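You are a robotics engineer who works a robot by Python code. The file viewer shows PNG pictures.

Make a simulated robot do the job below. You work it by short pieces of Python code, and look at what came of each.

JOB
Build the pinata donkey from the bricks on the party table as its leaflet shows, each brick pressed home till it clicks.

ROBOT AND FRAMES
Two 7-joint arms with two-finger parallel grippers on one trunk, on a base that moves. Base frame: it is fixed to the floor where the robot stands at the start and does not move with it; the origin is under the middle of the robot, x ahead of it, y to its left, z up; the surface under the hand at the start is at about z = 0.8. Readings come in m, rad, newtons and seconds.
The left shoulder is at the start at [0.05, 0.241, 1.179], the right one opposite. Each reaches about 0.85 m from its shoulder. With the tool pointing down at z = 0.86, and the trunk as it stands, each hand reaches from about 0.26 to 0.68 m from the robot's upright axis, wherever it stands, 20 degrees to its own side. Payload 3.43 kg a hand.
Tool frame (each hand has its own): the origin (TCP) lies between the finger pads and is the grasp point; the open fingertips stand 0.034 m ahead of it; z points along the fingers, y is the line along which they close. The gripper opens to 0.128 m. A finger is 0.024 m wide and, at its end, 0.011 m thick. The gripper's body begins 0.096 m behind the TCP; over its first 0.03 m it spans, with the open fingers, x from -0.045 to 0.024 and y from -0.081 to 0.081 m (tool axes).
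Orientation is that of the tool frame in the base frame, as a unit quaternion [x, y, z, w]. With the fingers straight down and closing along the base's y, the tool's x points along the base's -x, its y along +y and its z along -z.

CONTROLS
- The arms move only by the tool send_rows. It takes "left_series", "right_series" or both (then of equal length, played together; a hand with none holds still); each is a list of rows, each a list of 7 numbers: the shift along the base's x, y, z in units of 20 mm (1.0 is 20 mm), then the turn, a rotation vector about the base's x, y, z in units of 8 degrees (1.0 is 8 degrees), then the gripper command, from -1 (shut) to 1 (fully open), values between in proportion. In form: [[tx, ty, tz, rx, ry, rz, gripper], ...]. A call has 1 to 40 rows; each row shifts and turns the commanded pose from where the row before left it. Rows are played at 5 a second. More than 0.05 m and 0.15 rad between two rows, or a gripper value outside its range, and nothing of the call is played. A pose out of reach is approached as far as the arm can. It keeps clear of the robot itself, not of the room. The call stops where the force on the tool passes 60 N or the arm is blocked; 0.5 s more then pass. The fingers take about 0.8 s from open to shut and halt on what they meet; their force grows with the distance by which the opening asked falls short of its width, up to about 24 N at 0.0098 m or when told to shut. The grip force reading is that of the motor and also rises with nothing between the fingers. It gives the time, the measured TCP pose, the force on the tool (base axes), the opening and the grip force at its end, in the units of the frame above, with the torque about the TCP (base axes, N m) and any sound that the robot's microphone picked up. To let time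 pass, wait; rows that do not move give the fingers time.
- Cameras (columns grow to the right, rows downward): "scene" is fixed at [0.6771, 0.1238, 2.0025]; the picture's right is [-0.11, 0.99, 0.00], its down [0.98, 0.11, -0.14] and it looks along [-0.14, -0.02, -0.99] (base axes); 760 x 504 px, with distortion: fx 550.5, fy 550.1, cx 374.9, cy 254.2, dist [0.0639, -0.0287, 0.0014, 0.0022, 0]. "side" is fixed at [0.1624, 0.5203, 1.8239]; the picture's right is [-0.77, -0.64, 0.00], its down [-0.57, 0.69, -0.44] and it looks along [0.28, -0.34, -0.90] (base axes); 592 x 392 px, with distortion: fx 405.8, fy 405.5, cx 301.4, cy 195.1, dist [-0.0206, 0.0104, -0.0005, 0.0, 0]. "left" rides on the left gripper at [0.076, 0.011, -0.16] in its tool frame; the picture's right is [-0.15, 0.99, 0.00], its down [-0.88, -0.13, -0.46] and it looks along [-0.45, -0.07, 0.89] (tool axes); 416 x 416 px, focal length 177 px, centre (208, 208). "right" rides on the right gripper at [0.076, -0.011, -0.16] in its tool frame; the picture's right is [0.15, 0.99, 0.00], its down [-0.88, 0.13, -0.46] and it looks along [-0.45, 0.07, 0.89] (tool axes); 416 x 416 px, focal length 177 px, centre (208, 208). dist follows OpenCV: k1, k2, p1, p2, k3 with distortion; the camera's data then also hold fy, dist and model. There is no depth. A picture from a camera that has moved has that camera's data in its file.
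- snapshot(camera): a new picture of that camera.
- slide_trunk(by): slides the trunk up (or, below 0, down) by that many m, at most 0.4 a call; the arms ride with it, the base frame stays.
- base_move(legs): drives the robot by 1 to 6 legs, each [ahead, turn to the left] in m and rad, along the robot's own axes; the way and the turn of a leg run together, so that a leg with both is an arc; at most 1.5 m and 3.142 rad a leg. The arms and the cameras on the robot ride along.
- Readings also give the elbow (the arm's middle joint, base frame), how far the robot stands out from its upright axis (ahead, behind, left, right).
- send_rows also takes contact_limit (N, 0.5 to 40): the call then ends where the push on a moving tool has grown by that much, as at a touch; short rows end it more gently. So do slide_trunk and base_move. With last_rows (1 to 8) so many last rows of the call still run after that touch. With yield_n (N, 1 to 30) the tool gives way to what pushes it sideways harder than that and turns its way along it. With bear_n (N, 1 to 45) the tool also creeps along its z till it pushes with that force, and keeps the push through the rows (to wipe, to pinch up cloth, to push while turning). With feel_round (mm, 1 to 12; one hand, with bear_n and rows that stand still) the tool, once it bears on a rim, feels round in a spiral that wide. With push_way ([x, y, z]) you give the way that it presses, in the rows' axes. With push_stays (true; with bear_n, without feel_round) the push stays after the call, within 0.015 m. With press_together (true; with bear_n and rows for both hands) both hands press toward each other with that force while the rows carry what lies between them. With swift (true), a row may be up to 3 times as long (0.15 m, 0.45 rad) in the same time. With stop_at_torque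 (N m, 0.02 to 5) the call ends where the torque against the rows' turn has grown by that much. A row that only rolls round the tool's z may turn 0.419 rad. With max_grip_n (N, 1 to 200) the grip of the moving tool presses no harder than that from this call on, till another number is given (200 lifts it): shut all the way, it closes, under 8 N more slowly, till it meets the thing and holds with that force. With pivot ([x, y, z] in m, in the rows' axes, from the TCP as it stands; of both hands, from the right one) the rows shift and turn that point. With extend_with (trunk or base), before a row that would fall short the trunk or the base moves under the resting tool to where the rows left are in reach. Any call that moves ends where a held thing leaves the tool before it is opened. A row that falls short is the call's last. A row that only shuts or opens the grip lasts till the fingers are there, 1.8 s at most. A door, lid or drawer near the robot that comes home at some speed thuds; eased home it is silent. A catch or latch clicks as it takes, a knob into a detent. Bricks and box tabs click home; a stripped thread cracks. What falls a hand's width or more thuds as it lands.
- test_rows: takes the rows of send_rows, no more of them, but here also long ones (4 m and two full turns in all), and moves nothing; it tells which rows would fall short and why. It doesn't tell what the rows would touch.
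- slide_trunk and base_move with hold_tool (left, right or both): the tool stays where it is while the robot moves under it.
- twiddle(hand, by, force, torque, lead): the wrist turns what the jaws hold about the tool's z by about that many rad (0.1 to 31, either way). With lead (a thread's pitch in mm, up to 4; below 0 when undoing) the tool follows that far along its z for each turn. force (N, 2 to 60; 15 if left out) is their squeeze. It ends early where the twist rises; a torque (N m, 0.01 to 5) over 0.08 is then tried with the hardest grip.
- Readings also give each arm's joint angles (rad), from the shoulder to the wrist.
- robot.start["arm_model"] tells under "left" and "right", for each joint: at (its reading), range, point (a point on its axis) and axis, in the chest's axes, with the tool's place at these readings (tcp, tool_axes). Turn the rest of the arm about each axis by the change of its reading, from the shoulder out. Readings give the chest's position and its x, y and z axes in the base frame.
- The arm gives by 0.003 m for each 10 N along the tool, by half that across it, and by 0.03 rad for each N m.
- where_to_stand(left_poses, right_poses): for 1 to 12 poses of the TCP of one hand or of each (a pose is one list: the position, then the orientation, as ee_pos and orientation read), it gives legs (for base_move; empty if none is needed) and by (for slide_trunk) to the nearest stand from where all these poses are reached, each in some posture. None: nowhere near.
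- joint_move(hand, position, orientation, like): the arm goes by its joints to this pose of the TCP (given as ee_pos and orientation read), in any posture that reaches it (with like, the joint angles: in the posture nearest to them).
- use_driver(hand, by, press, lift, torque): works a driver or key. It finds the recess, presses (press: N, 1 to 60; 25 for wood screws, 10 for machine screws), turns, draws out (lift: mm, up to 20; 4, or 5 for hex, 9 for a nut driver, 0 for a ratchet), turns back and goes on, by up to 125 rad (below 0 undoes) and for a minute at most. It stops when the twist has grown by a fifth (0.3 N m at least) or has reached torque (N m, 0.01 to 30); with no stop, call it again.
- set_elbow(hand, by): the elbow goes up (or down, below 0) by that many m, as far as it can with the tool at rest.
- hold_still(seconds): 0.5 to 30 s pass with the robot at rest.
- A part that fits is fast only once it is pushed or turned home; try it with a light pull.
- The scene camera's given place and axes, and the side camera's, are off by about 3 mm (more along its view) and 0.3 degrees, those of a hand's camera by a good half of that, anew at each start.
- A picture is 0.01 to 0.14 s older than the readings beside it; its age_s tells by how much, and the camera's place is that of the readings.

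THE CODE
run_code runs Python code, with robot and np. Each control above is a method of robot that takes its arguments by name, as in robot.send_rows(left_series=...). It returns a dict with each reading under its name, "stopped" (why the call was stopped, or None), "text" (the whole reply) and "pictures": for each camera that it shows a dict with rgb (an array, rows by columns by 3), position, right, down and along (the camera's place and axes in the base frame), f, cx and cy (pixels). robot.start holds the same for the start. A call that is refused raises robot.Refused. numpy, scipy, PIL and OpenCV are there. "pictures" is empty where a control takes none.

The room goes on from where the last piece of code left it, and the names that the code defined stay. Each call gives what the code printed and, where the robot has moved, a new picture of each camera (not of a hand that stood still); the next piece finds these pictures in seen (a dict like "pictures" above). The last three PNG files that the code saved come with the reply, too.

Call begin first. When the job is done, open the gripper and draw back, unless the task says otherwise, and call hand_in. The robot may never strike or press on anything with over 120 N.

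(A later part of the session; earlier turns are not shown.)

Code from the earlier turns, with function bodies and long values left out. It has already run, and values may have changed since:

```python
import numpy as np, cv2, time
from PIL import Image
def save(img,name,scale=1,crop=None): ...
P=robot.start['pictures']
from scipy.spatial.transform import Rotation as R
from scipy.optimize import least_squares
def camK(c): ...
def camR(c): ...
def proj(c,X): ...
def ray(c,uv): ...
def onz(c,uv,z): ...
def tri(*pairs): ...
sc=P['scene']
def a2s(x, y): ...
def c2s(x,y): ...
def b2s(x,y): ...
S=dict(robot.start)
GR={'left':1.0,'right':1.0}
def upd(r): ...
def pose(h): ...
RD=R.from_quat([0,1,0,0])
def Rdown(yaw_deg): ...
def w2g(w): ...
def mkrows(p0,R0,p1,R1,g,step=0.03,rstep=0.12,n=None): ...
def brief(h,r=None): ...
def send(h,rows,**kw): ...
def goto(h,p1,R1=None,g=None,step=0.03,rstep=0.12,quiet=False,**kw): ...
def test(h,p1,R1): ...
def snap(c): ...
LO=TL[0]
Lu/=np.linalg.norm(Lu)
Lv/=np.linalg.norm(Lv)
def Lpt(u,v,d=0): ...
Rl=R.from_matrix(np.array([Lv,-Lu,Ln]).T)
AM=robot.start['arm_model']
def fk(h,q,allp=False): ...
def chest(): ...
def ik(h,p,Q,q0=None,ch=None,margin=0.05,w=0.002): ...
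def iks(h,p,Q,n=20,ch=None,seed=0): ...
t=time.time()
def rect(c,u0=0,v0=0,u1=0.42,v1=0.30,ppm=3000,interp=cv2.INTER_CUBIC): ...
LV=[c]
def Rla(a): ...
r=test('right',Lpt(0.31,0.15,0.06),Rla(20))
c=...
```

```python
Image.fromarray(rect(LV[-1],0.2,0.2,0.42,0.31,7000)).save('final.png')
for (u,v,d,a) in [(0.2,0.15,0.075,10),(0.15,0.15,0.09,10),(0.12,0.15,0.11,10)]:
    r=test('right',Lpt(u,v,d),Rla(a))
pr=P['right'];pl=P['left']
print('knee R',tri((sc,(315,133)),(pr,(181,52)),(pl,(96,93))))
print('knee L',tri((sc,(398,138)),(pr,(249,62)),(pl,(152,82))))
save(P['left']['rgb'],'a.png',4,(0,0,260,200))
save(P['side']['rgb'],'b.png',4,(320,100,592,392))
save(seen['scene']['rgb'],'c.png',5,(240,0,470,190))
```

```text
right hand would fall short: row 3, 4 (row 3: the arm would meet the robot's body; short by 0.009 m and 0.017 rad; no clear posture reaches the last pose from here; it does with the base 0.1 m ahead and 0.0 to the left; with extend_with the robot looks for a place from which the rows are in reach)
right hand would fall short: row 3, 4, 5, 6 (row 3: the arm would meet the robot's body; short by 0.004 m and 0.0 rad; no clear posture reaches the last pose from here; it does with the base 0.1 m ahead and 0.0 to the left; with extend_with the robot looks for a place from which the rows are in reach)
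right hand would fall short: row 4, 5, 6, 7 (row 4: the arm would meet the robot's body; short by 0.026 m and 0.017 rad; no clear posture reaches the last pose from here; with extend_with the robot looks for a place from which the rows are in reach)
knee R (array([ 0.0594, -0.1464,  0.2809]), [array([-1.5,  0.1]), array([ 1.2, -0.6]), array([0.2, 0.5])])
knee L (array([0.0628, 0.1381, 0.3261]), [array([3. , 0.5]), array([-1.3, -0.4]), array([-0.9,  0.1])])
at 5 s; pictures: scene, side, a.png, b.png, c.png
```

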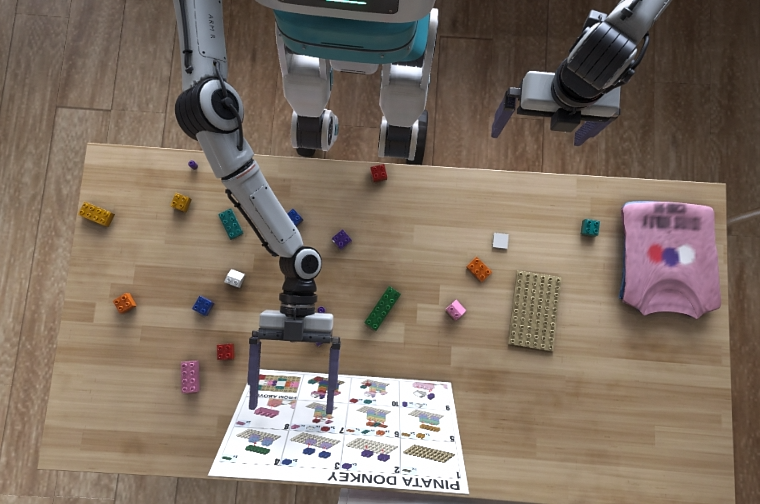

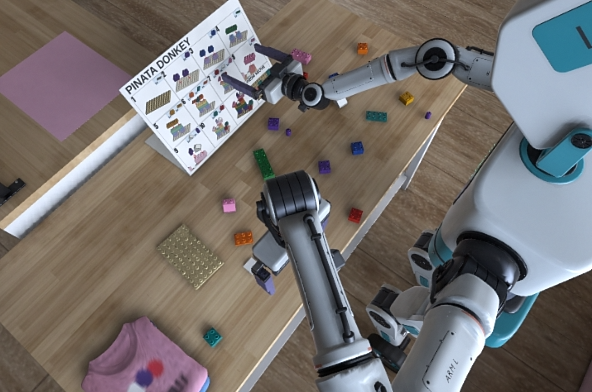

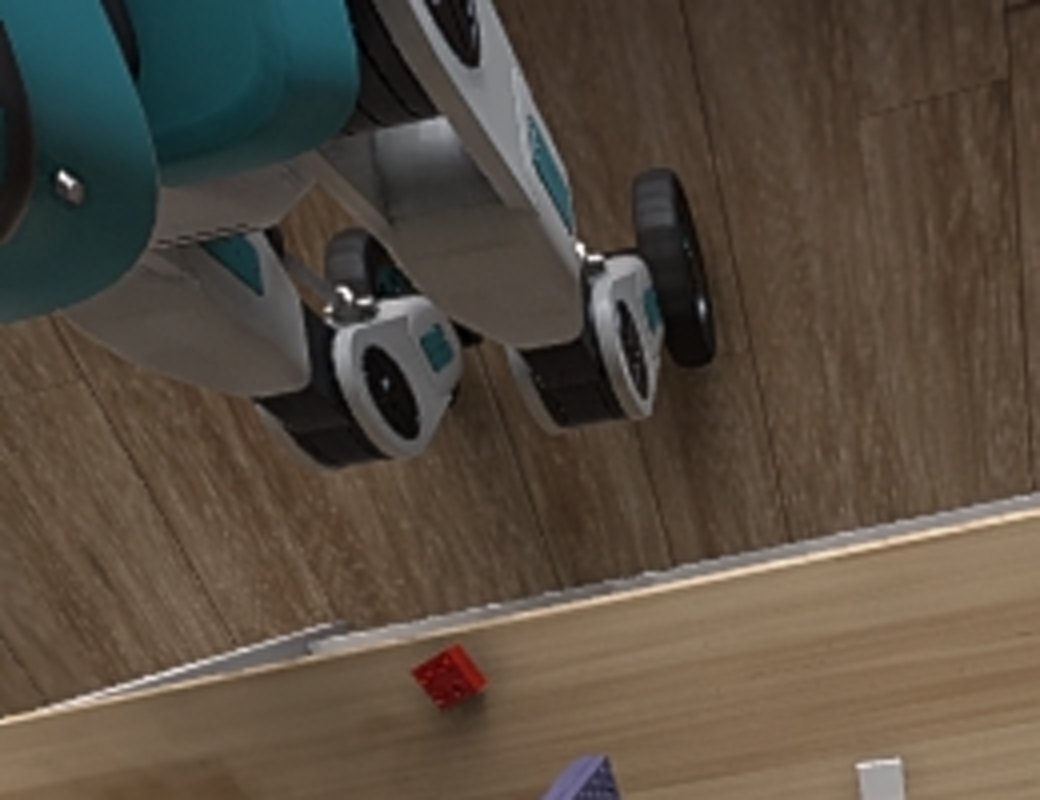

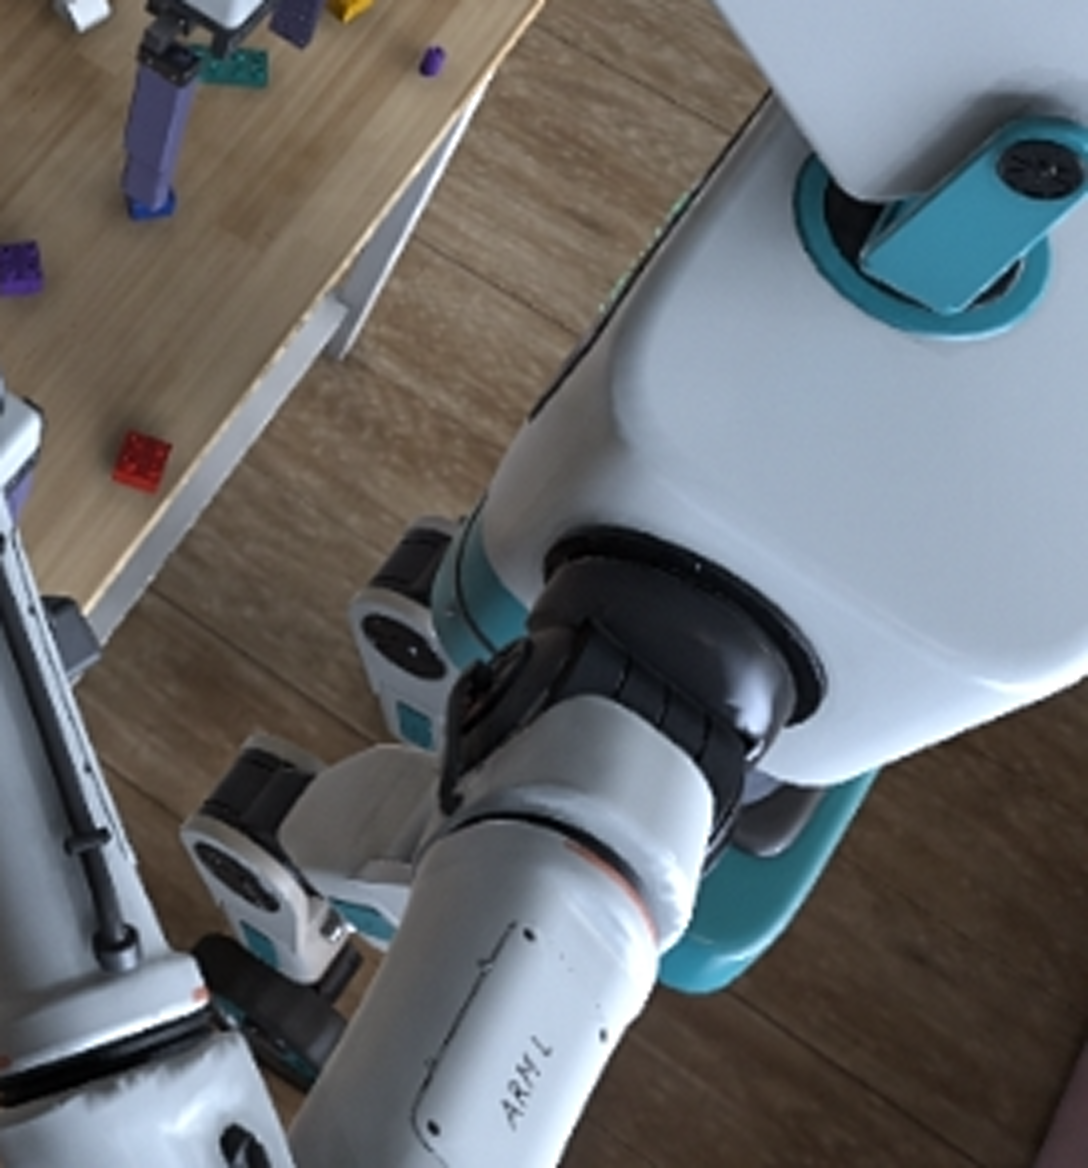

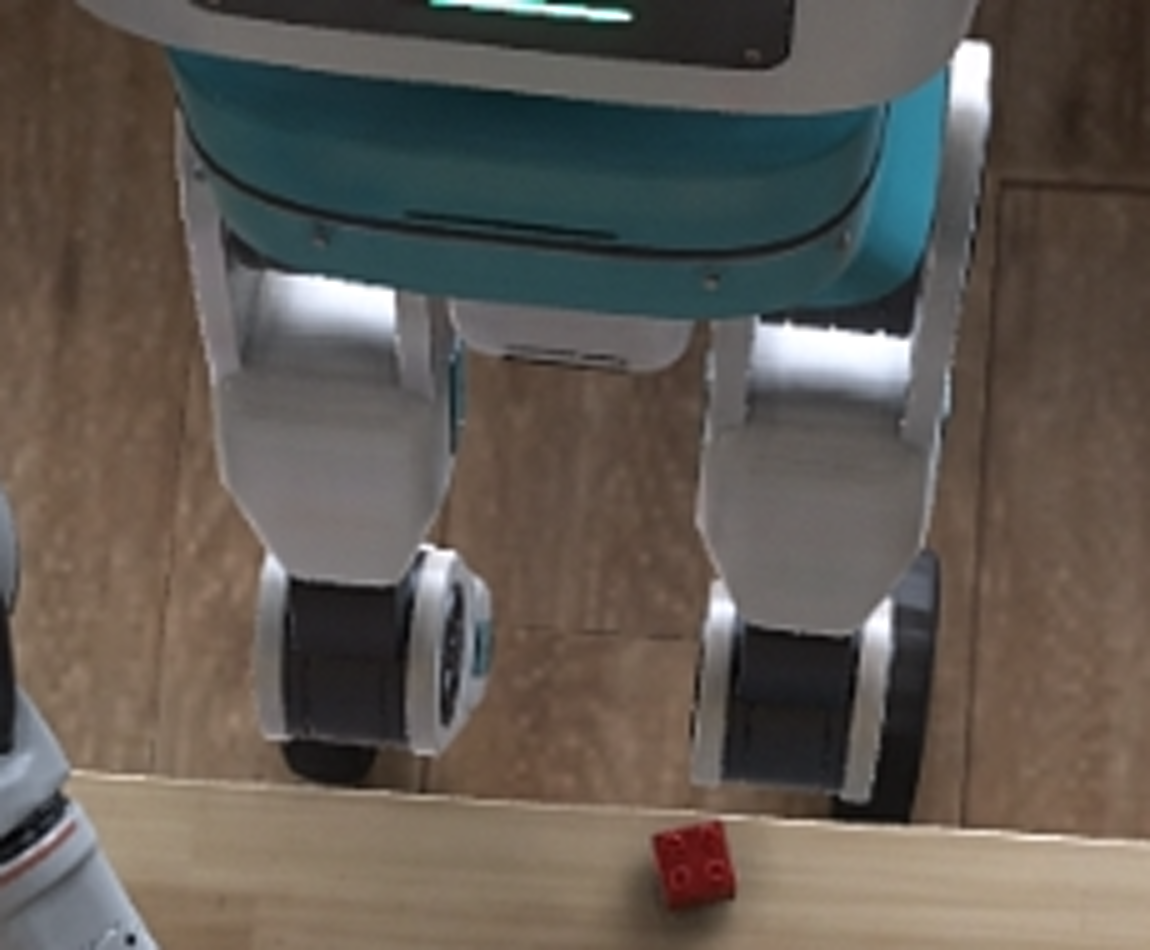

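```python
goto('right',[0.70,-0.08,1.05],Rl)
goto('right',[0.42,-0.22,1.05],RD)
r=upd(robot.base_move(legs=[[0.09,0.0]],contact_limit=10)); print(r['text'])
```

```text
right t=6.2 p [ 0.7001 -0.0797  1.0495] rv [  1.2  -59.99   1.92] F [0.1, -1.1, -0.1] T [0.0, 0.03, -0.03] w 0.128 gf 0.0 stop None
right t=8.8 p [ 0.4203 -0.2209  1.0508] rv [0.11 0.11 0.23] F [0.3, -0.1, -0.4] T [-0.01, 0.01, 0.02] w 0.128 gf 0.1 stop None
clock: 12.5
left_ee_pos: [0.3647, 0.3577, 1.1277]
left_orientation: [-0.001, 1.0, -0.002, -0.001]
left_force: [0.2, 0.2, -0.3]
left_wrist_torque: [0.02, 0.02, 0.01]
left_width: 0.128
left_finger_force: 0.1
left_joint angles: [0.108, 2.093, 0.262, 2.086, 2.206, -1.611, 0.572]
left_elbow: [0.1045, 0.5064, 1.3352]
right_ee_pos: [0.4717, -0.2214, 1.0492]
right_orientation: [-0.001, 1.0, 0.0, -0.002]
right_force: [-0.2, 0.3, -0.3]
right_wrist_torque: [0.0, 0.0, -0.01]
right_width: 0.128
right_finger_force: 0.0
right_joint angles: [2.265, 0.805, -2.098, 1.908, -1.127, 1.44, -2.199]
right_elbow: [0.2819, -0.4526, 1.3186]
trunk travel left (down, up): [-0.35, 0.051]
robot x, y, heading: [0.0512, -0.002, -0.001]
stands out: [0.468, 0.28, 0.582, 0.524]
chest position: [0.0515, 0.0001, 1.1787]
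chest axes: [[1.0, 0.0, 0.0], [0.0, 1.0, 0.0], [0.0, 0.0, 1.0]]
stops so far: 1
stopped in leg 1: the robot was blocked (the scanner: something stands in the base's way); the commanded pose is now the measured one
at 12 s; pictures: scene, right, left, side
```

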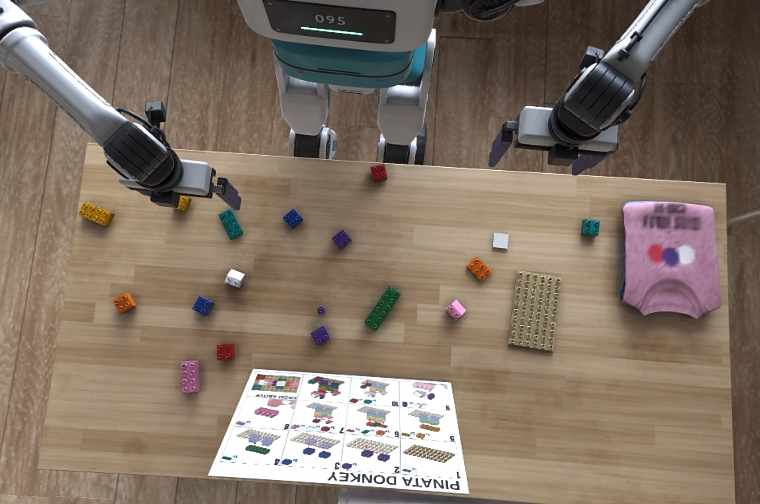

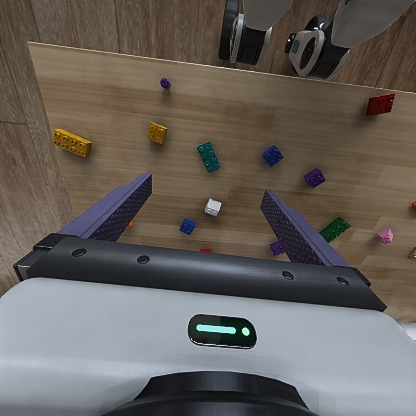

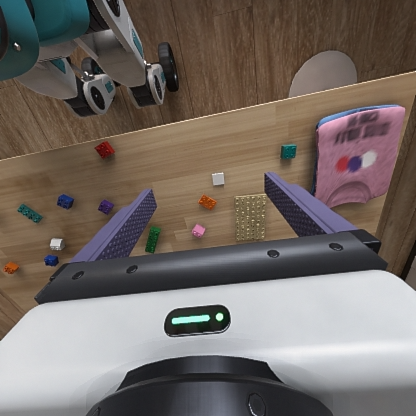

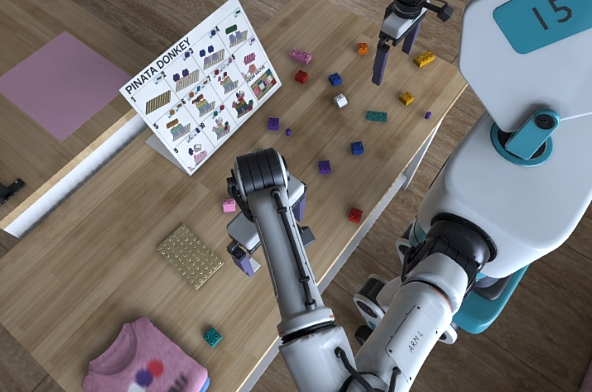

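```python
pL=np.array([0.52,0.33,1.08])
for o in iks('left',pL,RD,20): print(round(o[0],2),o[1].round(2),o[2])
qL,e=ik('left',pL,RD,np.array([2.0,0.6,-1.9,1.4,1.9,-1.5,0.9])); print(qL,e)
q0=np.array(S['left_joint angles'])
for s in np.linspace(0,1,8):
    a,b,pts=fk('left',q0+(qL-q0)*s,True); print((a+chest()[0]).round(3),b[:,2].round(2),(pts[3]+chest()[0]).round(3))
```

```text
0.12 [ 1.78  0.99 -1.42  1.62 -1.43  1.89 -2.48] [0.2835 0.4896 1.2206]
0.05 [ 1.66  0.97 -1.25  1.62  1.64 -1.96  0.67] [0.2904 0.4869 1.2016]
0.05 [ 1.66  0.97 -1.25  1.62  1.64 -1.96  0.67] [0.2904 0.4869 1.2016]
0.05 [ 2.47 -0.35  2.43  1.62  0.7   1.23  2.41] [0.2972 0.1466 1.4008]
0.05 [-0.51  2.52  0.38  1.62 -0.76  1.26 -2.79] [0.2424 0.417  1.3927]
0.05 [ 2.47 -0.35  2.43  1.62 -2.44 -1.23 -0.73] [0.2973 0.1466 1.4007]
0.05 [ 1.66  0.97 -1.25  1.62  1.64 -1.96  0.67] [0.2904 0.4869 1.2016]
0.05 [ 1.66  0.97 -1.25  1.62 -1.5   1.96 -2.47] [0.2903 0.487  1.2015]
0.05 [ 2.47 -0.35  2.43  1.62  0.7   1.23  2.41] [0.2972 0.1466 1.4008]
0.05 [ 1.66  0.97 -1.25  1.62  1.64 -1.96  0.67] [0.2904 0.4869 1.2016]
0.05 [ 1.66  0.97 -1.25  1.62  1.64 -1.96  0.67] [0.2904 0.4869 1.2016]
0.05 [ 2.47 -0.35  2.43  1.62 -2.44 -1.23 -0.73] [0.2973 0.1466 1.4007]
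[ 2.1297  0.971  -1.9065  1.622   1.884  -1.6897  0.6171] 1.1938968406452022e-05
[0.364 0.359 1.127] [ 0. -0. -1.] [0.104 0.507 1.339]
[0.369 0.394 1.114] [ 0.06 -0.16 -0.99] [0.078 0.532 1.287]
[0.383 0.403 1.089] [ 0.09 -0.3  -0.95] [0.081 0.546 1.233]
[0.407 0.389 1.063] [ 0.07 -0.41 -0.91] [0.11  0.552 1.192]
[0.437 0.36  1.047] [ 0.02 -0.44 -0.9 ] [0.156 0.547 1.173]
[0.467 0.331 1.043] [-0.03 -0.38 -0.92] [0.206 0.534 1.182]
[0.495 0.317 1.052] [-0.04 -0.23 -0.97] [0.246 0.513 1.218]
[0.52 0.33 1.08] [-0.  0. -1.] [0.267 0.486 1.274]
at 12 s; pictures: none, as the robot has not moved
```

```python
r=upd(robot.joint_move(hand='left',position=list(pL),orientation=list(RD.as_quat()),like=list(qL))); brief('left'); print(S['left_joint angles'])
def trygo(h,p,Q,**kw):
    p0,R0=pose(h); r=robot.test_rows(**{h+'_series':mkrows(p0,R0,p,Q,GR[h])})
    if 'every row is in reach' not in r['text']:
        print(r['text']); return None
    return goto(h,p,Q,**kw)
if trygo('left',Lpt(0.10,0.17,0.075),Rla(10)):
    c=snap('left'); LV.append(c)
    Image.fromarray(rect(c,0.0,0.11,0.32,0.31,5000)).save('a.png')
    if trygo('left',Lpt(0.12,0.07,0.06),Rla(15)):
        c=snap('left'); LV.append(c)
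        Image.fromarray(rect(c,0.0,0.02,0.32,0.22,5000)).save('b.png')
```

```text
left t=16.7 p [0.5193 0.3299 1.0806] rv [-0.11  0.23  0.  ] F [-0.3, 0.4, -0.1] T [-0.02, 0.0, 0.0] w 0.128 gf 0.1 stop None
[2.056, 0.981, -1.806, 1.618, 1.847, -1.73, 0.627]
left t=19.4 p [0.7651 0.1922 0.9565] rv [  1.47 -70.45   2.2 ] F [0.2, -0.1, 0.2] T [-0.01, 0.0, -0.02] w 0.128 gf 0.1 stop None
left t=20.7 p [0.8297 0.1769 1.037 ] rv [  1.72 -74.62   1.85] F [0.8, 0.1, 0.2] T [0.03, 0.03, -0.02] w 0.128 gf 0.0 stop None
at 21 s; pictures: scene, left, side, a.png, b.png
```

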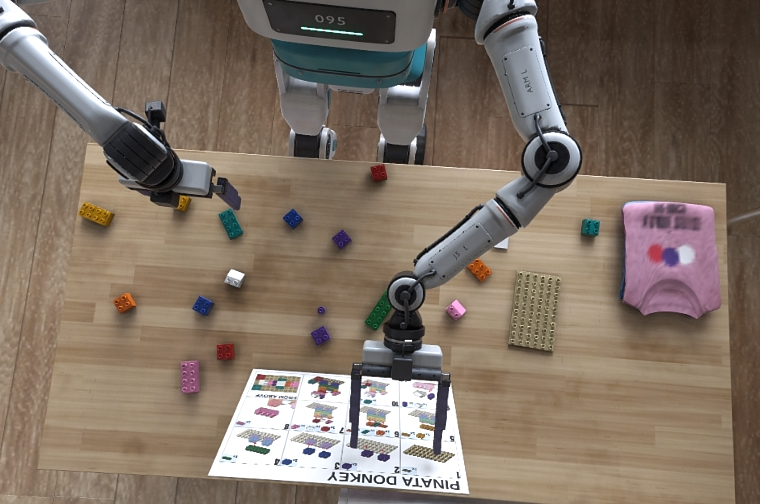

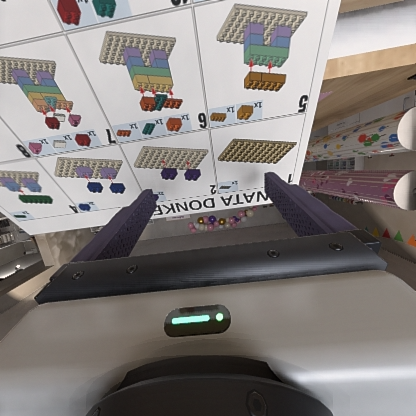

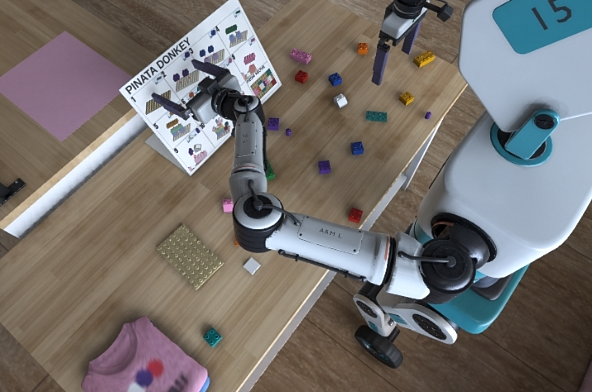

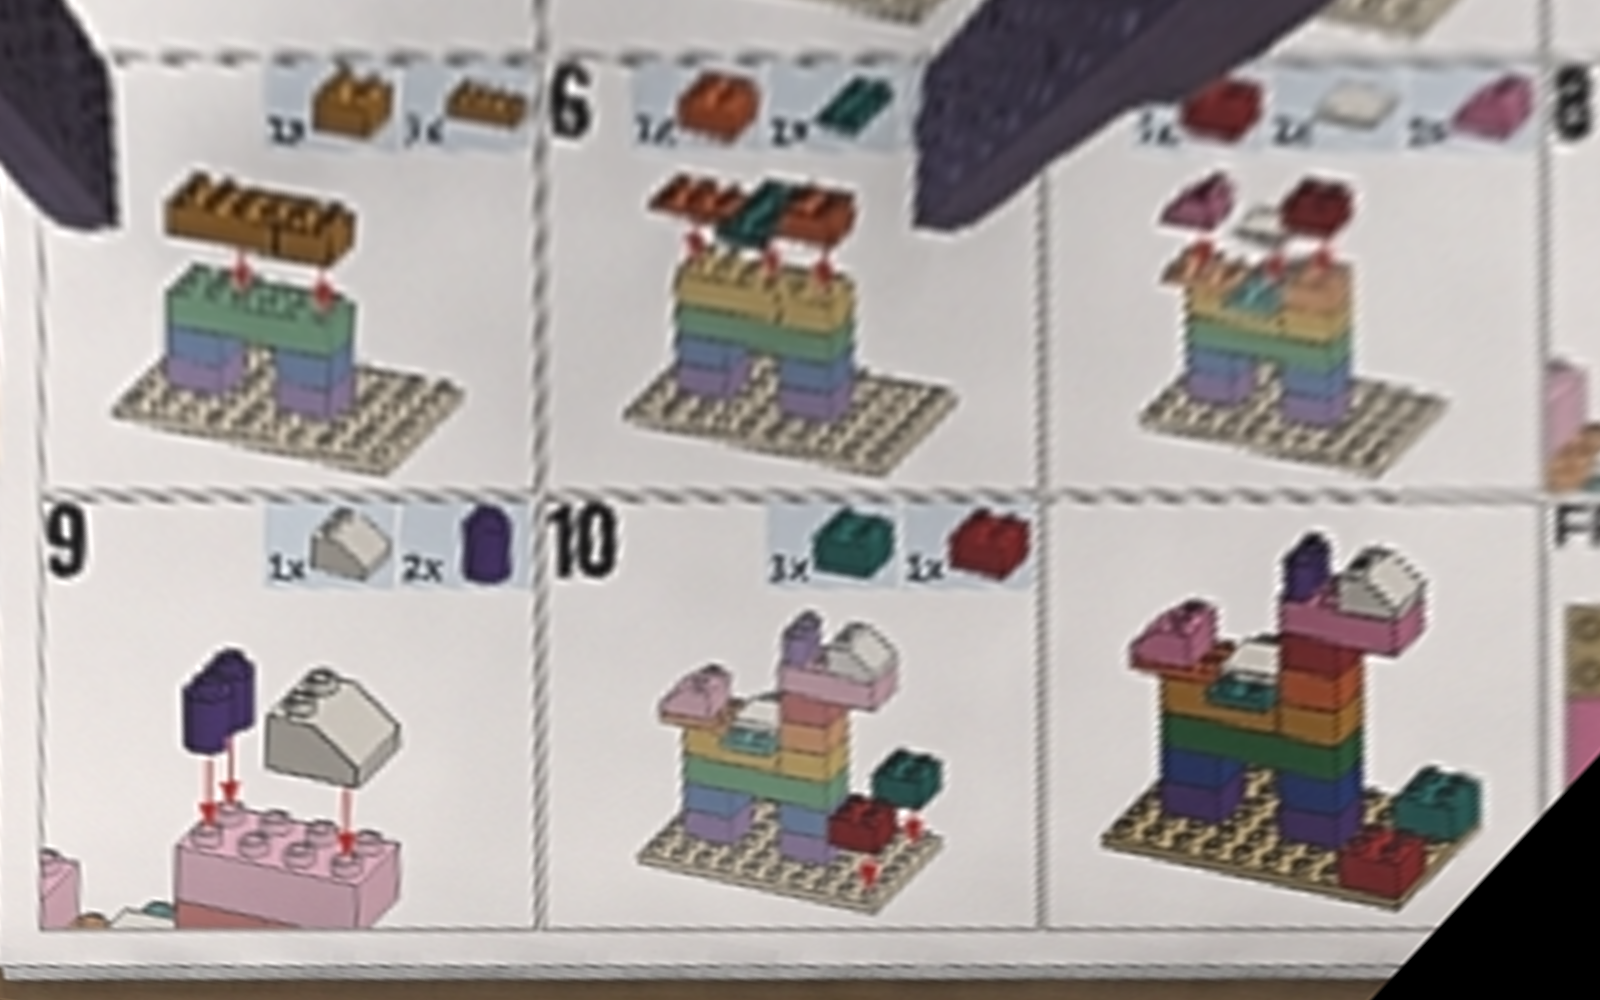

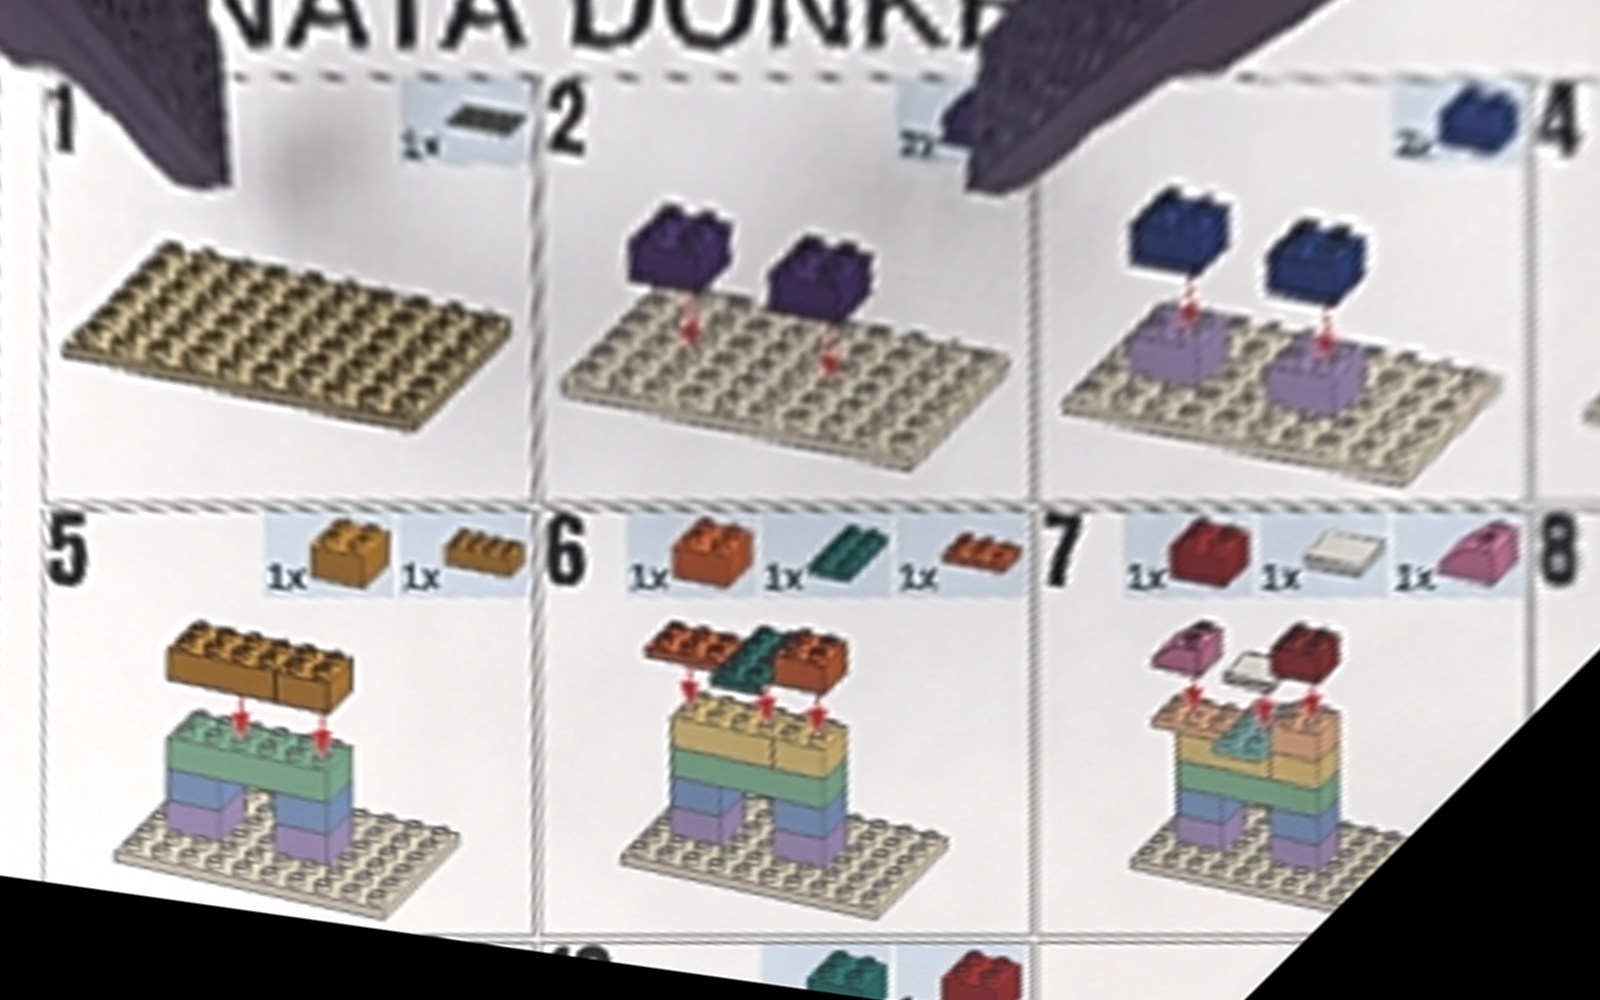

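```python
goto('left',[0.70,0.22,1.06],Rl)
goto('left',[0.55,0.40,0.98],RD)
trygo('left',[0.58,0.42,0.87],RD)
c=snap('left'); save(c['rgb'],'a.png',4,(60,20,380,260))
print(S['left_joint angles'],S['chest position'])
```

```text
left t=22.2 p [0.7001 0.2201 1.0592] rv [  1.32 -60.66   2.28] F [-0.3, -0.3, 0.2] T [0.04, 0.0, -0.03] w 0.128 gf 0.0 stop None
left t=24.4 p [0.5507 0.4008 0.9801] rv [-0.23  0.23  0.  ] F [0.2, -0.2, 1.0] T [0.03, 0.01, -0.02] w 0.128 gf 0.0 stop None
left t=25.6 p [0.5781 0.4207 0.8705] rv [-0.11  0.34  0.11] F [0.6, 0.6, -0.3] T [0.0, -0.02, -0.01] w 0.128 gf 0.0 stop None
[1.66, 0.942, -1.967, 1.255, 1.731, -1.286, 0.281] [0.0507, -0.0002, 1.179]
at 26 s; pictures: scene, left, side, a.png
```

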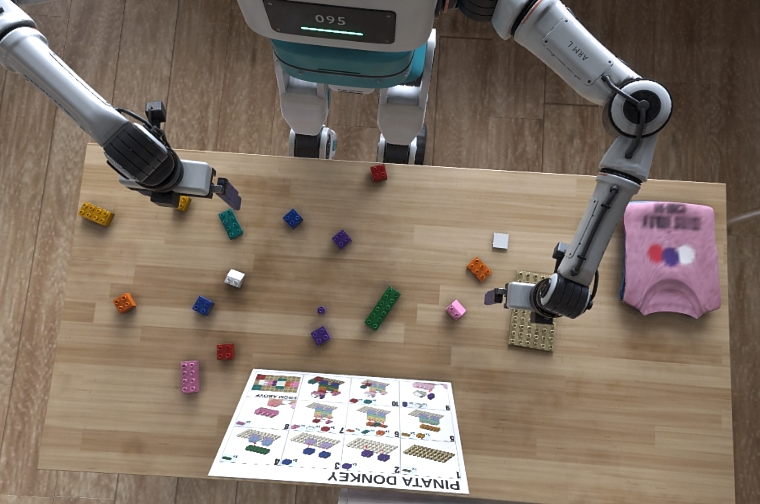

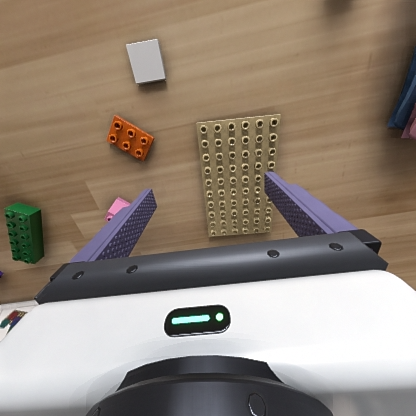

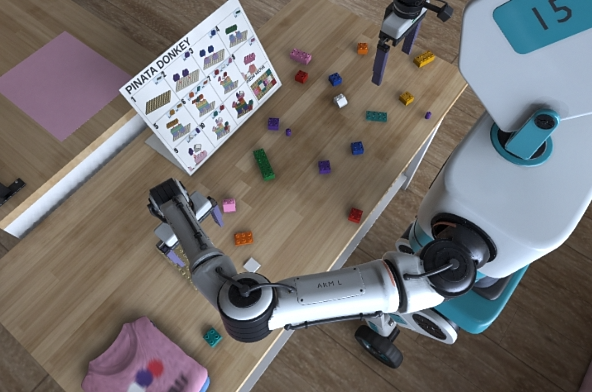

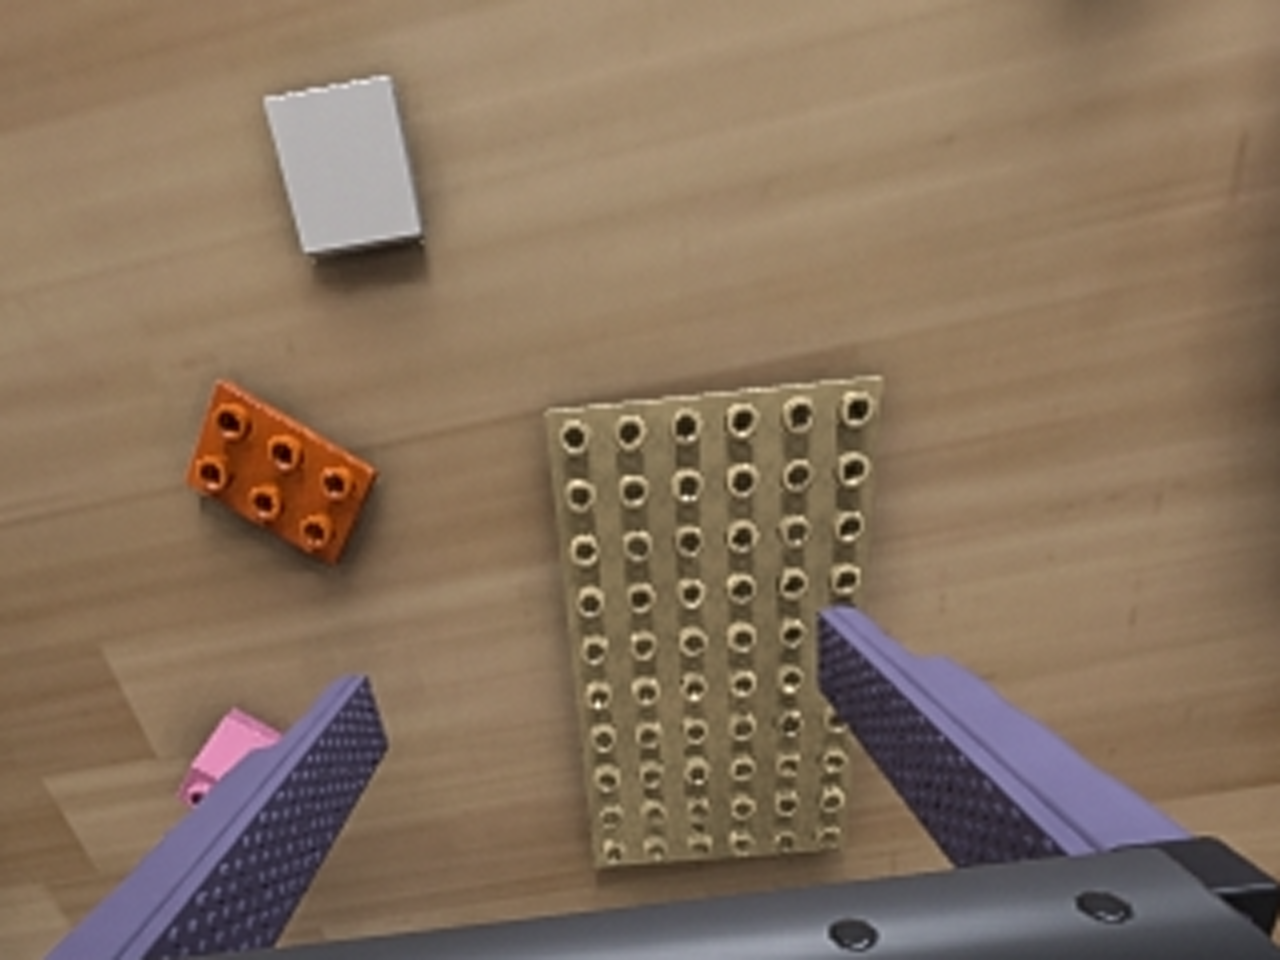

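```python
def view(h,settle=0.0):
    if settle: upd(robot.hold_still(seconds=settle))
    r=robot.snapshot(camera=h); c=dict(r['pictures'][h]); 
    if h+'_ee_pos' in r: upd(r)
    c['tcp']=np.array(S[h+'_ee_pos']); c['quat']=np.array(S[h+'_orientation']); c['hand']=h; c['w']=S[h+'_width']; c['q']=np.array(S[h+'_joint angles'])
    return c
print(robot.snapshot(camera='left').keys())
def Rt(yaw,tilt=0,roll=0):
    # tilt>0: fingers point away from the camera side (wrist leans to the camera side)
    return Rdown(yaw)*R.from_euler('y',-tilt,degrees=True)*R.from_euler('x',roll,degrees=True)
print(Rt(0,20).as_matrix())
CV=[]
for p,y,t,ro in [([0.60,0.457,0.87],0,0,0),([0.59,0.46,0.93],0,0,0),([0.63,0.457,0.87],0,20,0),([0.59,0.48,0.875],45,0,0),([0.58,0.48,0.875],90,0,0),([0.56,0.46,0.89],135,0,0),([0.58,0.457,0.90],45,0,0),([0.59,0.44,0.875],-45,0,0),([0.585,0.43,0.875],-90,0,0),([0.56,0.44,0.89],-135,0,0),([0.59,0.44,0.89],-60,20,0),([0.59,0.457,0.95],0,0,0)]:
    if trygo('left',p,Rt(y,t,ro),quiet=True):
        CV.append(view('left',0.5)); print(y,CV[-1]['tcp'],CV[-1]['q'])
M=np.vstack([np.hstack([CV[(4*i+j)%len(CV)]['rgb'][:300] for j in range(4)]) for i in range(3)]); Image.fromarray(M).save('a.png')
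```

```text
dict_keys(['stopped', 'text', 'taken', 'pictures'])
[[-0.9397  0.      0.342 ]
 [ 0.      1.      0.    ]
 [-0.342   0.     -0.9397]]
0 [0.6021 0.4568 0.87  ] [ 1.616  0.895 -1.932  1.047  1.765 -1.302  0.124]
0 [0.5889 0.4598 0.93  ] [ 1.735  0.96  -1.922  1.14   1.749 -1.414  0.143]
0 [0.6313 0.4558 0.8709] [ 1.592  1.066 -1.908  1.319  1.557 -0.93   0.288]
45 [0.5881 0.4795 0.8747] [ 1.58   0.951 -1.883  1.049  1.731 -1.309  0.862]
90 [0.5819 0.4811 0.8746] [ 1.578  0.974 -1.885  1.084  1.723 -1.307  1.658]
135 [0.561  0.46   0.8898] [ 1.635  1.056 -1.904  1.29   1.679 -1.312  2.571]
45 [0.5784 0.4579 0.9001] [ 1.559  0.998 -1.773  1.19   1.642 -1.372  0.97 ]
-45 [0.5904 0.4394 0.8755] [ 1.447  0.935 -1.67   1.134  1.592 -1.363 -0.581]
-90 [0.5844 0.4297 0.8739] [ 1.419  0.956 -1.628  1.203  1.555 -1.367 -1.326]
-135 [0.5601 0.4392 0.8895] [ 1.421  1.054 -1.588  1.323  1.536 -1.41  -2.082]
-60 [0.5894 0.4419 0.8892] [ 1.346  1.11  -1.524  1.175  1.843 -1.204 -1.061]
0 [0.5908 0.4568 0.9505] [ 1.581  0.979 -1.609  1.145  1.593 -1.539  0.166]
at 55 s; pictures: scene, left, side, a.png
```

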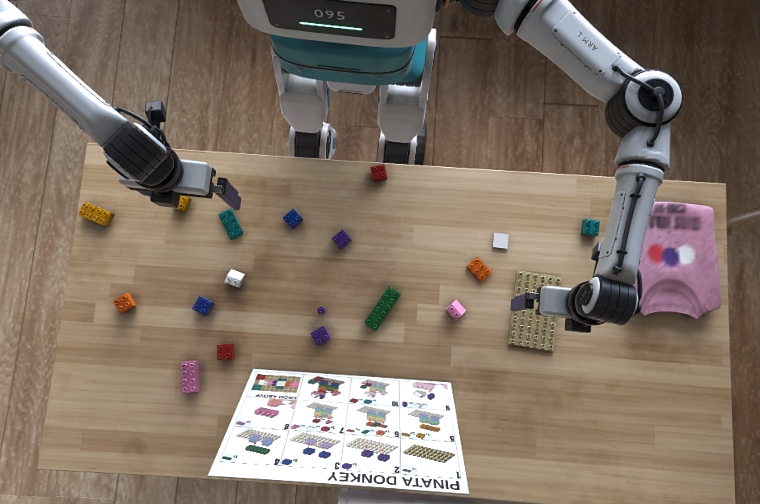

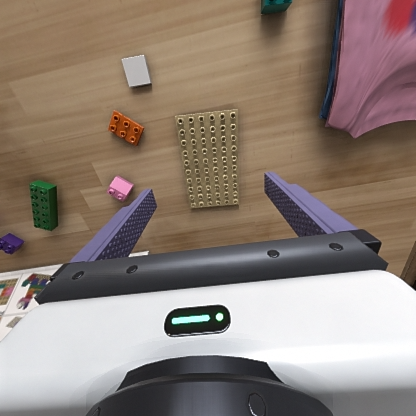

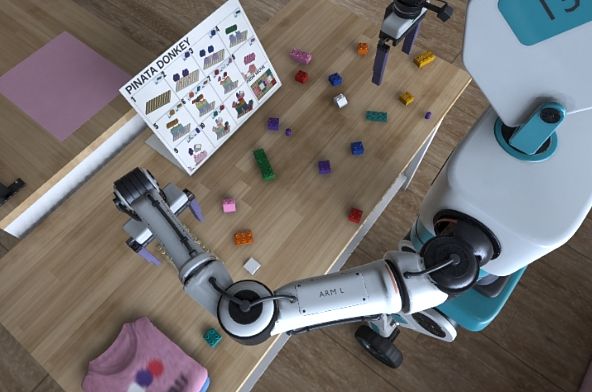

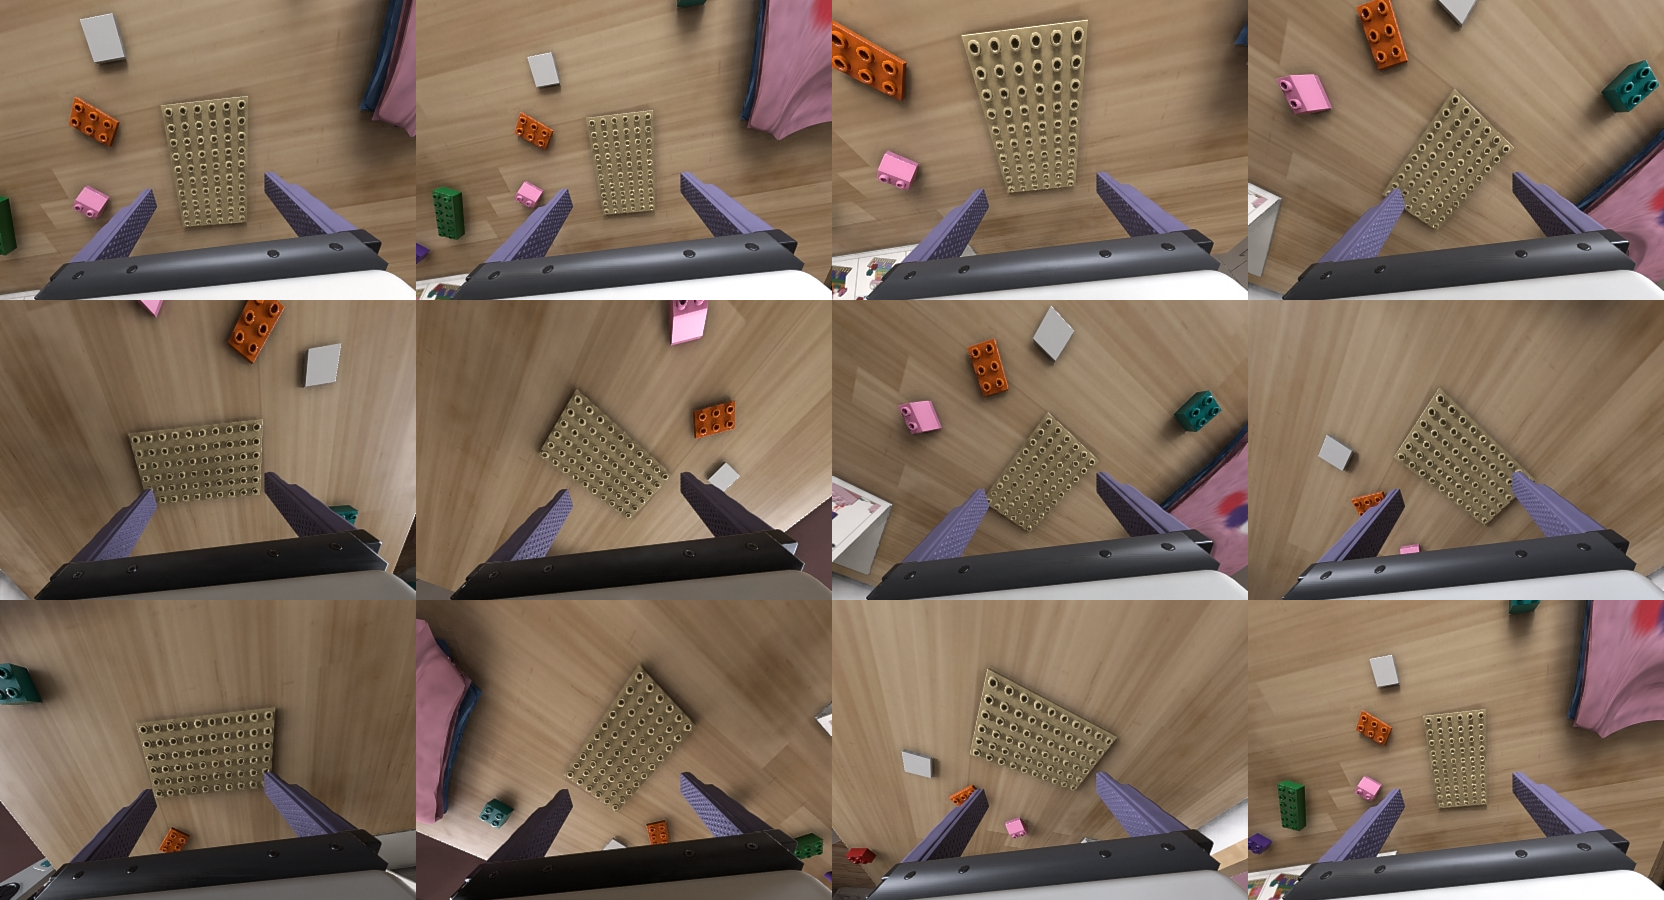

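```python
PITCH=0.016
def rot2(t): return np.array([[np.cos(t),-np.sin(t)],[np.sin(t),np.cos(t)]])
def ortho(c,ctr,yaw,z,hx,hy,ppm=4000,gray=False):
    # picture: columns along +a, rows along -b  (as seen from above)
    a=(np.arange(int(round(2*hx*ppm))+1))/ppm-hx; b=hy-(np.arange(int(round(2*hy*ppm))+1))/ppm
    A,B=np.meshgrid(a,b); xy=np.stack([A,B],-1)@rot2(yaw).T+np.array(ctr[:2])
    uv=proj(c,np.dstack([xy,np.full(A.shape,z)])).astype(np.float32)
    return cv2.remap(c['rgb'],uv[...,0],uv[...,1],cv2.INTER_CUBIC)
def ringk(ppm):
    n=int(0.006*ppm); y,x=np.mgrid[-n:n+1,-n:n+1]/ppm; r=np.hypot(x,y)
    ring=np.exp(-((r-0.0040)/0.0007)**2); hole=1/(1+np.exp((r-0.0026)/0.0003))
    return (ring/ring.sum()-hole/hole.sum()).astype(np.float32)
def peak(m):
    y,x=np.unravel_index(np.argmax(m),m.shape)
    if 0<y<m.shape[0]-1 and 0<x<m.shape[1]-1:
        dx=0.5*(m[y,x-1]-m[y,x+1])/(m[y,x-1]-2*m[y,x]+m[y,x+1]-1e-9); dy=0.5*(m[y-1,x]-m[y+1,x])/(m[y-1,x]-2*m[y,x]+m[y+1,x]-1e-9)
        return x+dx,y+dy,m[y,x]
    return x,y,-1
def findstuds(c,ctr,yaw,z,ab,win=0.004,ppm=4000):
    ab=np.asarray(ab,float); hx=np.abs(ab[:,0]).max()+0.016; hy=np.abs(ab[:,1]).max()+0.016
    o=ortho(c,ctr,yaw,z,hx,hy,ppm).astype(np.float32); g=np.log(o.max(2)+15)
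    resp=cv2.filter2D(g,-1,ringk(ppm)); out=[];w=int(win*ppm)
    for a,b in ab:
        x=int(round((a+hx)*ppm));y=int(round((hy-b)*ppm))
        px,py,s=peak(resp[y-w:y+w+1,x-w:x+w+1])
        out.append([(px+x-w)/ppm-hx,hy-(py+y-w)/ppm,s])
    out=np.array(out); W=np.c_[out[:,:2]@rot2(yaw).T+np.array(ctr[:2]),np.full(len(ab),z)]
    return out,proj(c,W),o
def ij2ab(i,j): return np.array([(i-4.5)*PITCH,(j-2.5)*PITCH])
AB=np.array([ij2ab(i,j) for i in range(10) for j in range(6)])
def corr(c,k):
    # k: correction of the camera's mount, in the camera's own axes (shift, turn), f scale
    d=dict(c); Rc=camR(c); d['position']=np.array(c['position'])+Rc.T@k[:3]
    Rn=cv2.Rodrigues(np.array(k[3:6],float))[0].T@Rc
    d['right'],d['down'],d['along']=Rn; d['cx']=c['cx']-0.5; d['cy']=c['cy']-0.5
    if len(k)>6: d['f']=c['f']*(1+k[6])
    return d
KC={'left':np.zeros(7),'right':np.zeros(7)}
PL=np.array([0.5895,0.459,np.radians(177.6),0.810])
def fitplate(views,PL,k,win):
    obs=[]
    for c in views:
        o,uv,_=findstuds(corr(c,k),PL[:2],PL[2],PL[3],AB,win)
        ok=o[:,2]>0.25; obs.append((ok,uv))
    def res(x,split=False):
        W=np.c_[AB*(1+x[11])@rot2(x[2]).T+x[:2],np.full(60,x[3])]
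        rr=[(proj(corr(c,x[4:11]),W[ok])-uv[ok]) for c,(ok,uv) in zip(views,obs)]
        return rr if split else np.r_[np.concatenate(rr).ravel(),x[10]*300,x[11]*300]
    s=least_squares(res,np.r_[PL,k,0],loss='soft_l1',f_scale=0.3,x_scale=0.001)
    return s.x,res(s.x,True)
x=np.r_[PL,KC['left'],0]
for win in(0.006,0.003,0.002):
    x,rr=fitplate(CV,x[:4],x[4:11],win); print(x[:2],np.degrees(x[2]),x[3],x[4:7]*1000,np.degrees(x[7:10]),x[10:])
for r_ in rr: print(len(r_),r_.mean(0).round(2),r_.std(0).round(2))
M=np.vstack([np.hstack([ortho(corr(CV[3*i+j],x[4:11]),x[:2],x[2],x[3],0.09,0.055,3000) for j in range(3)]) for i in range(4)]); Image.fromarray(M).save('a.png')
```

```text
[0.589  0.4596] 176.80612385557257 0.8121901071033198 [1.0029 1.9299 4.003 ] [ 0.3266 -0.4929  0.109 ] [-0.0087 -0.0152]
[0.589  0.4596] 176.81501744023504 0.8121851040143416 [0.9868 1.9463 3.9662] [ 0.3341 -0.4862  0.1034] [-0.0085 -0.015 ]
[0.5889 0.4597] 176.87096295835204 0.8121776914830364 [0.9644 2.0966 3.4979] [ 0.4089 -0.4653  0.056 ] [-0.0053 -0.0145]
56 [0.26 0.25] [0.19 0.34]
58 [0.62 0.01] [0.14 0.11]
59 [-0.11  0.07] [0.18 0.11]
52 [ 0.1  -0.79] [0.12 0.17]
58 [-0.48 -0.22] [0.11 0.09]
52 [0.05 1.11] [0.08 0.14]
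57 [-0.55 -0.19] [0.1  0.13]
52 [ 0.56 -0.05] [0.18 0.23]
59 [-0.06  0.09] [0.17 0.11]
33 [-0.43  1.68] [0.11 0.1 ]
60 [ 0.24 -0.08] [0.11 0.1 ]
57 [-0.26 -0.06] [0.12 0.11]
at 55 s; pictures: a.png
```

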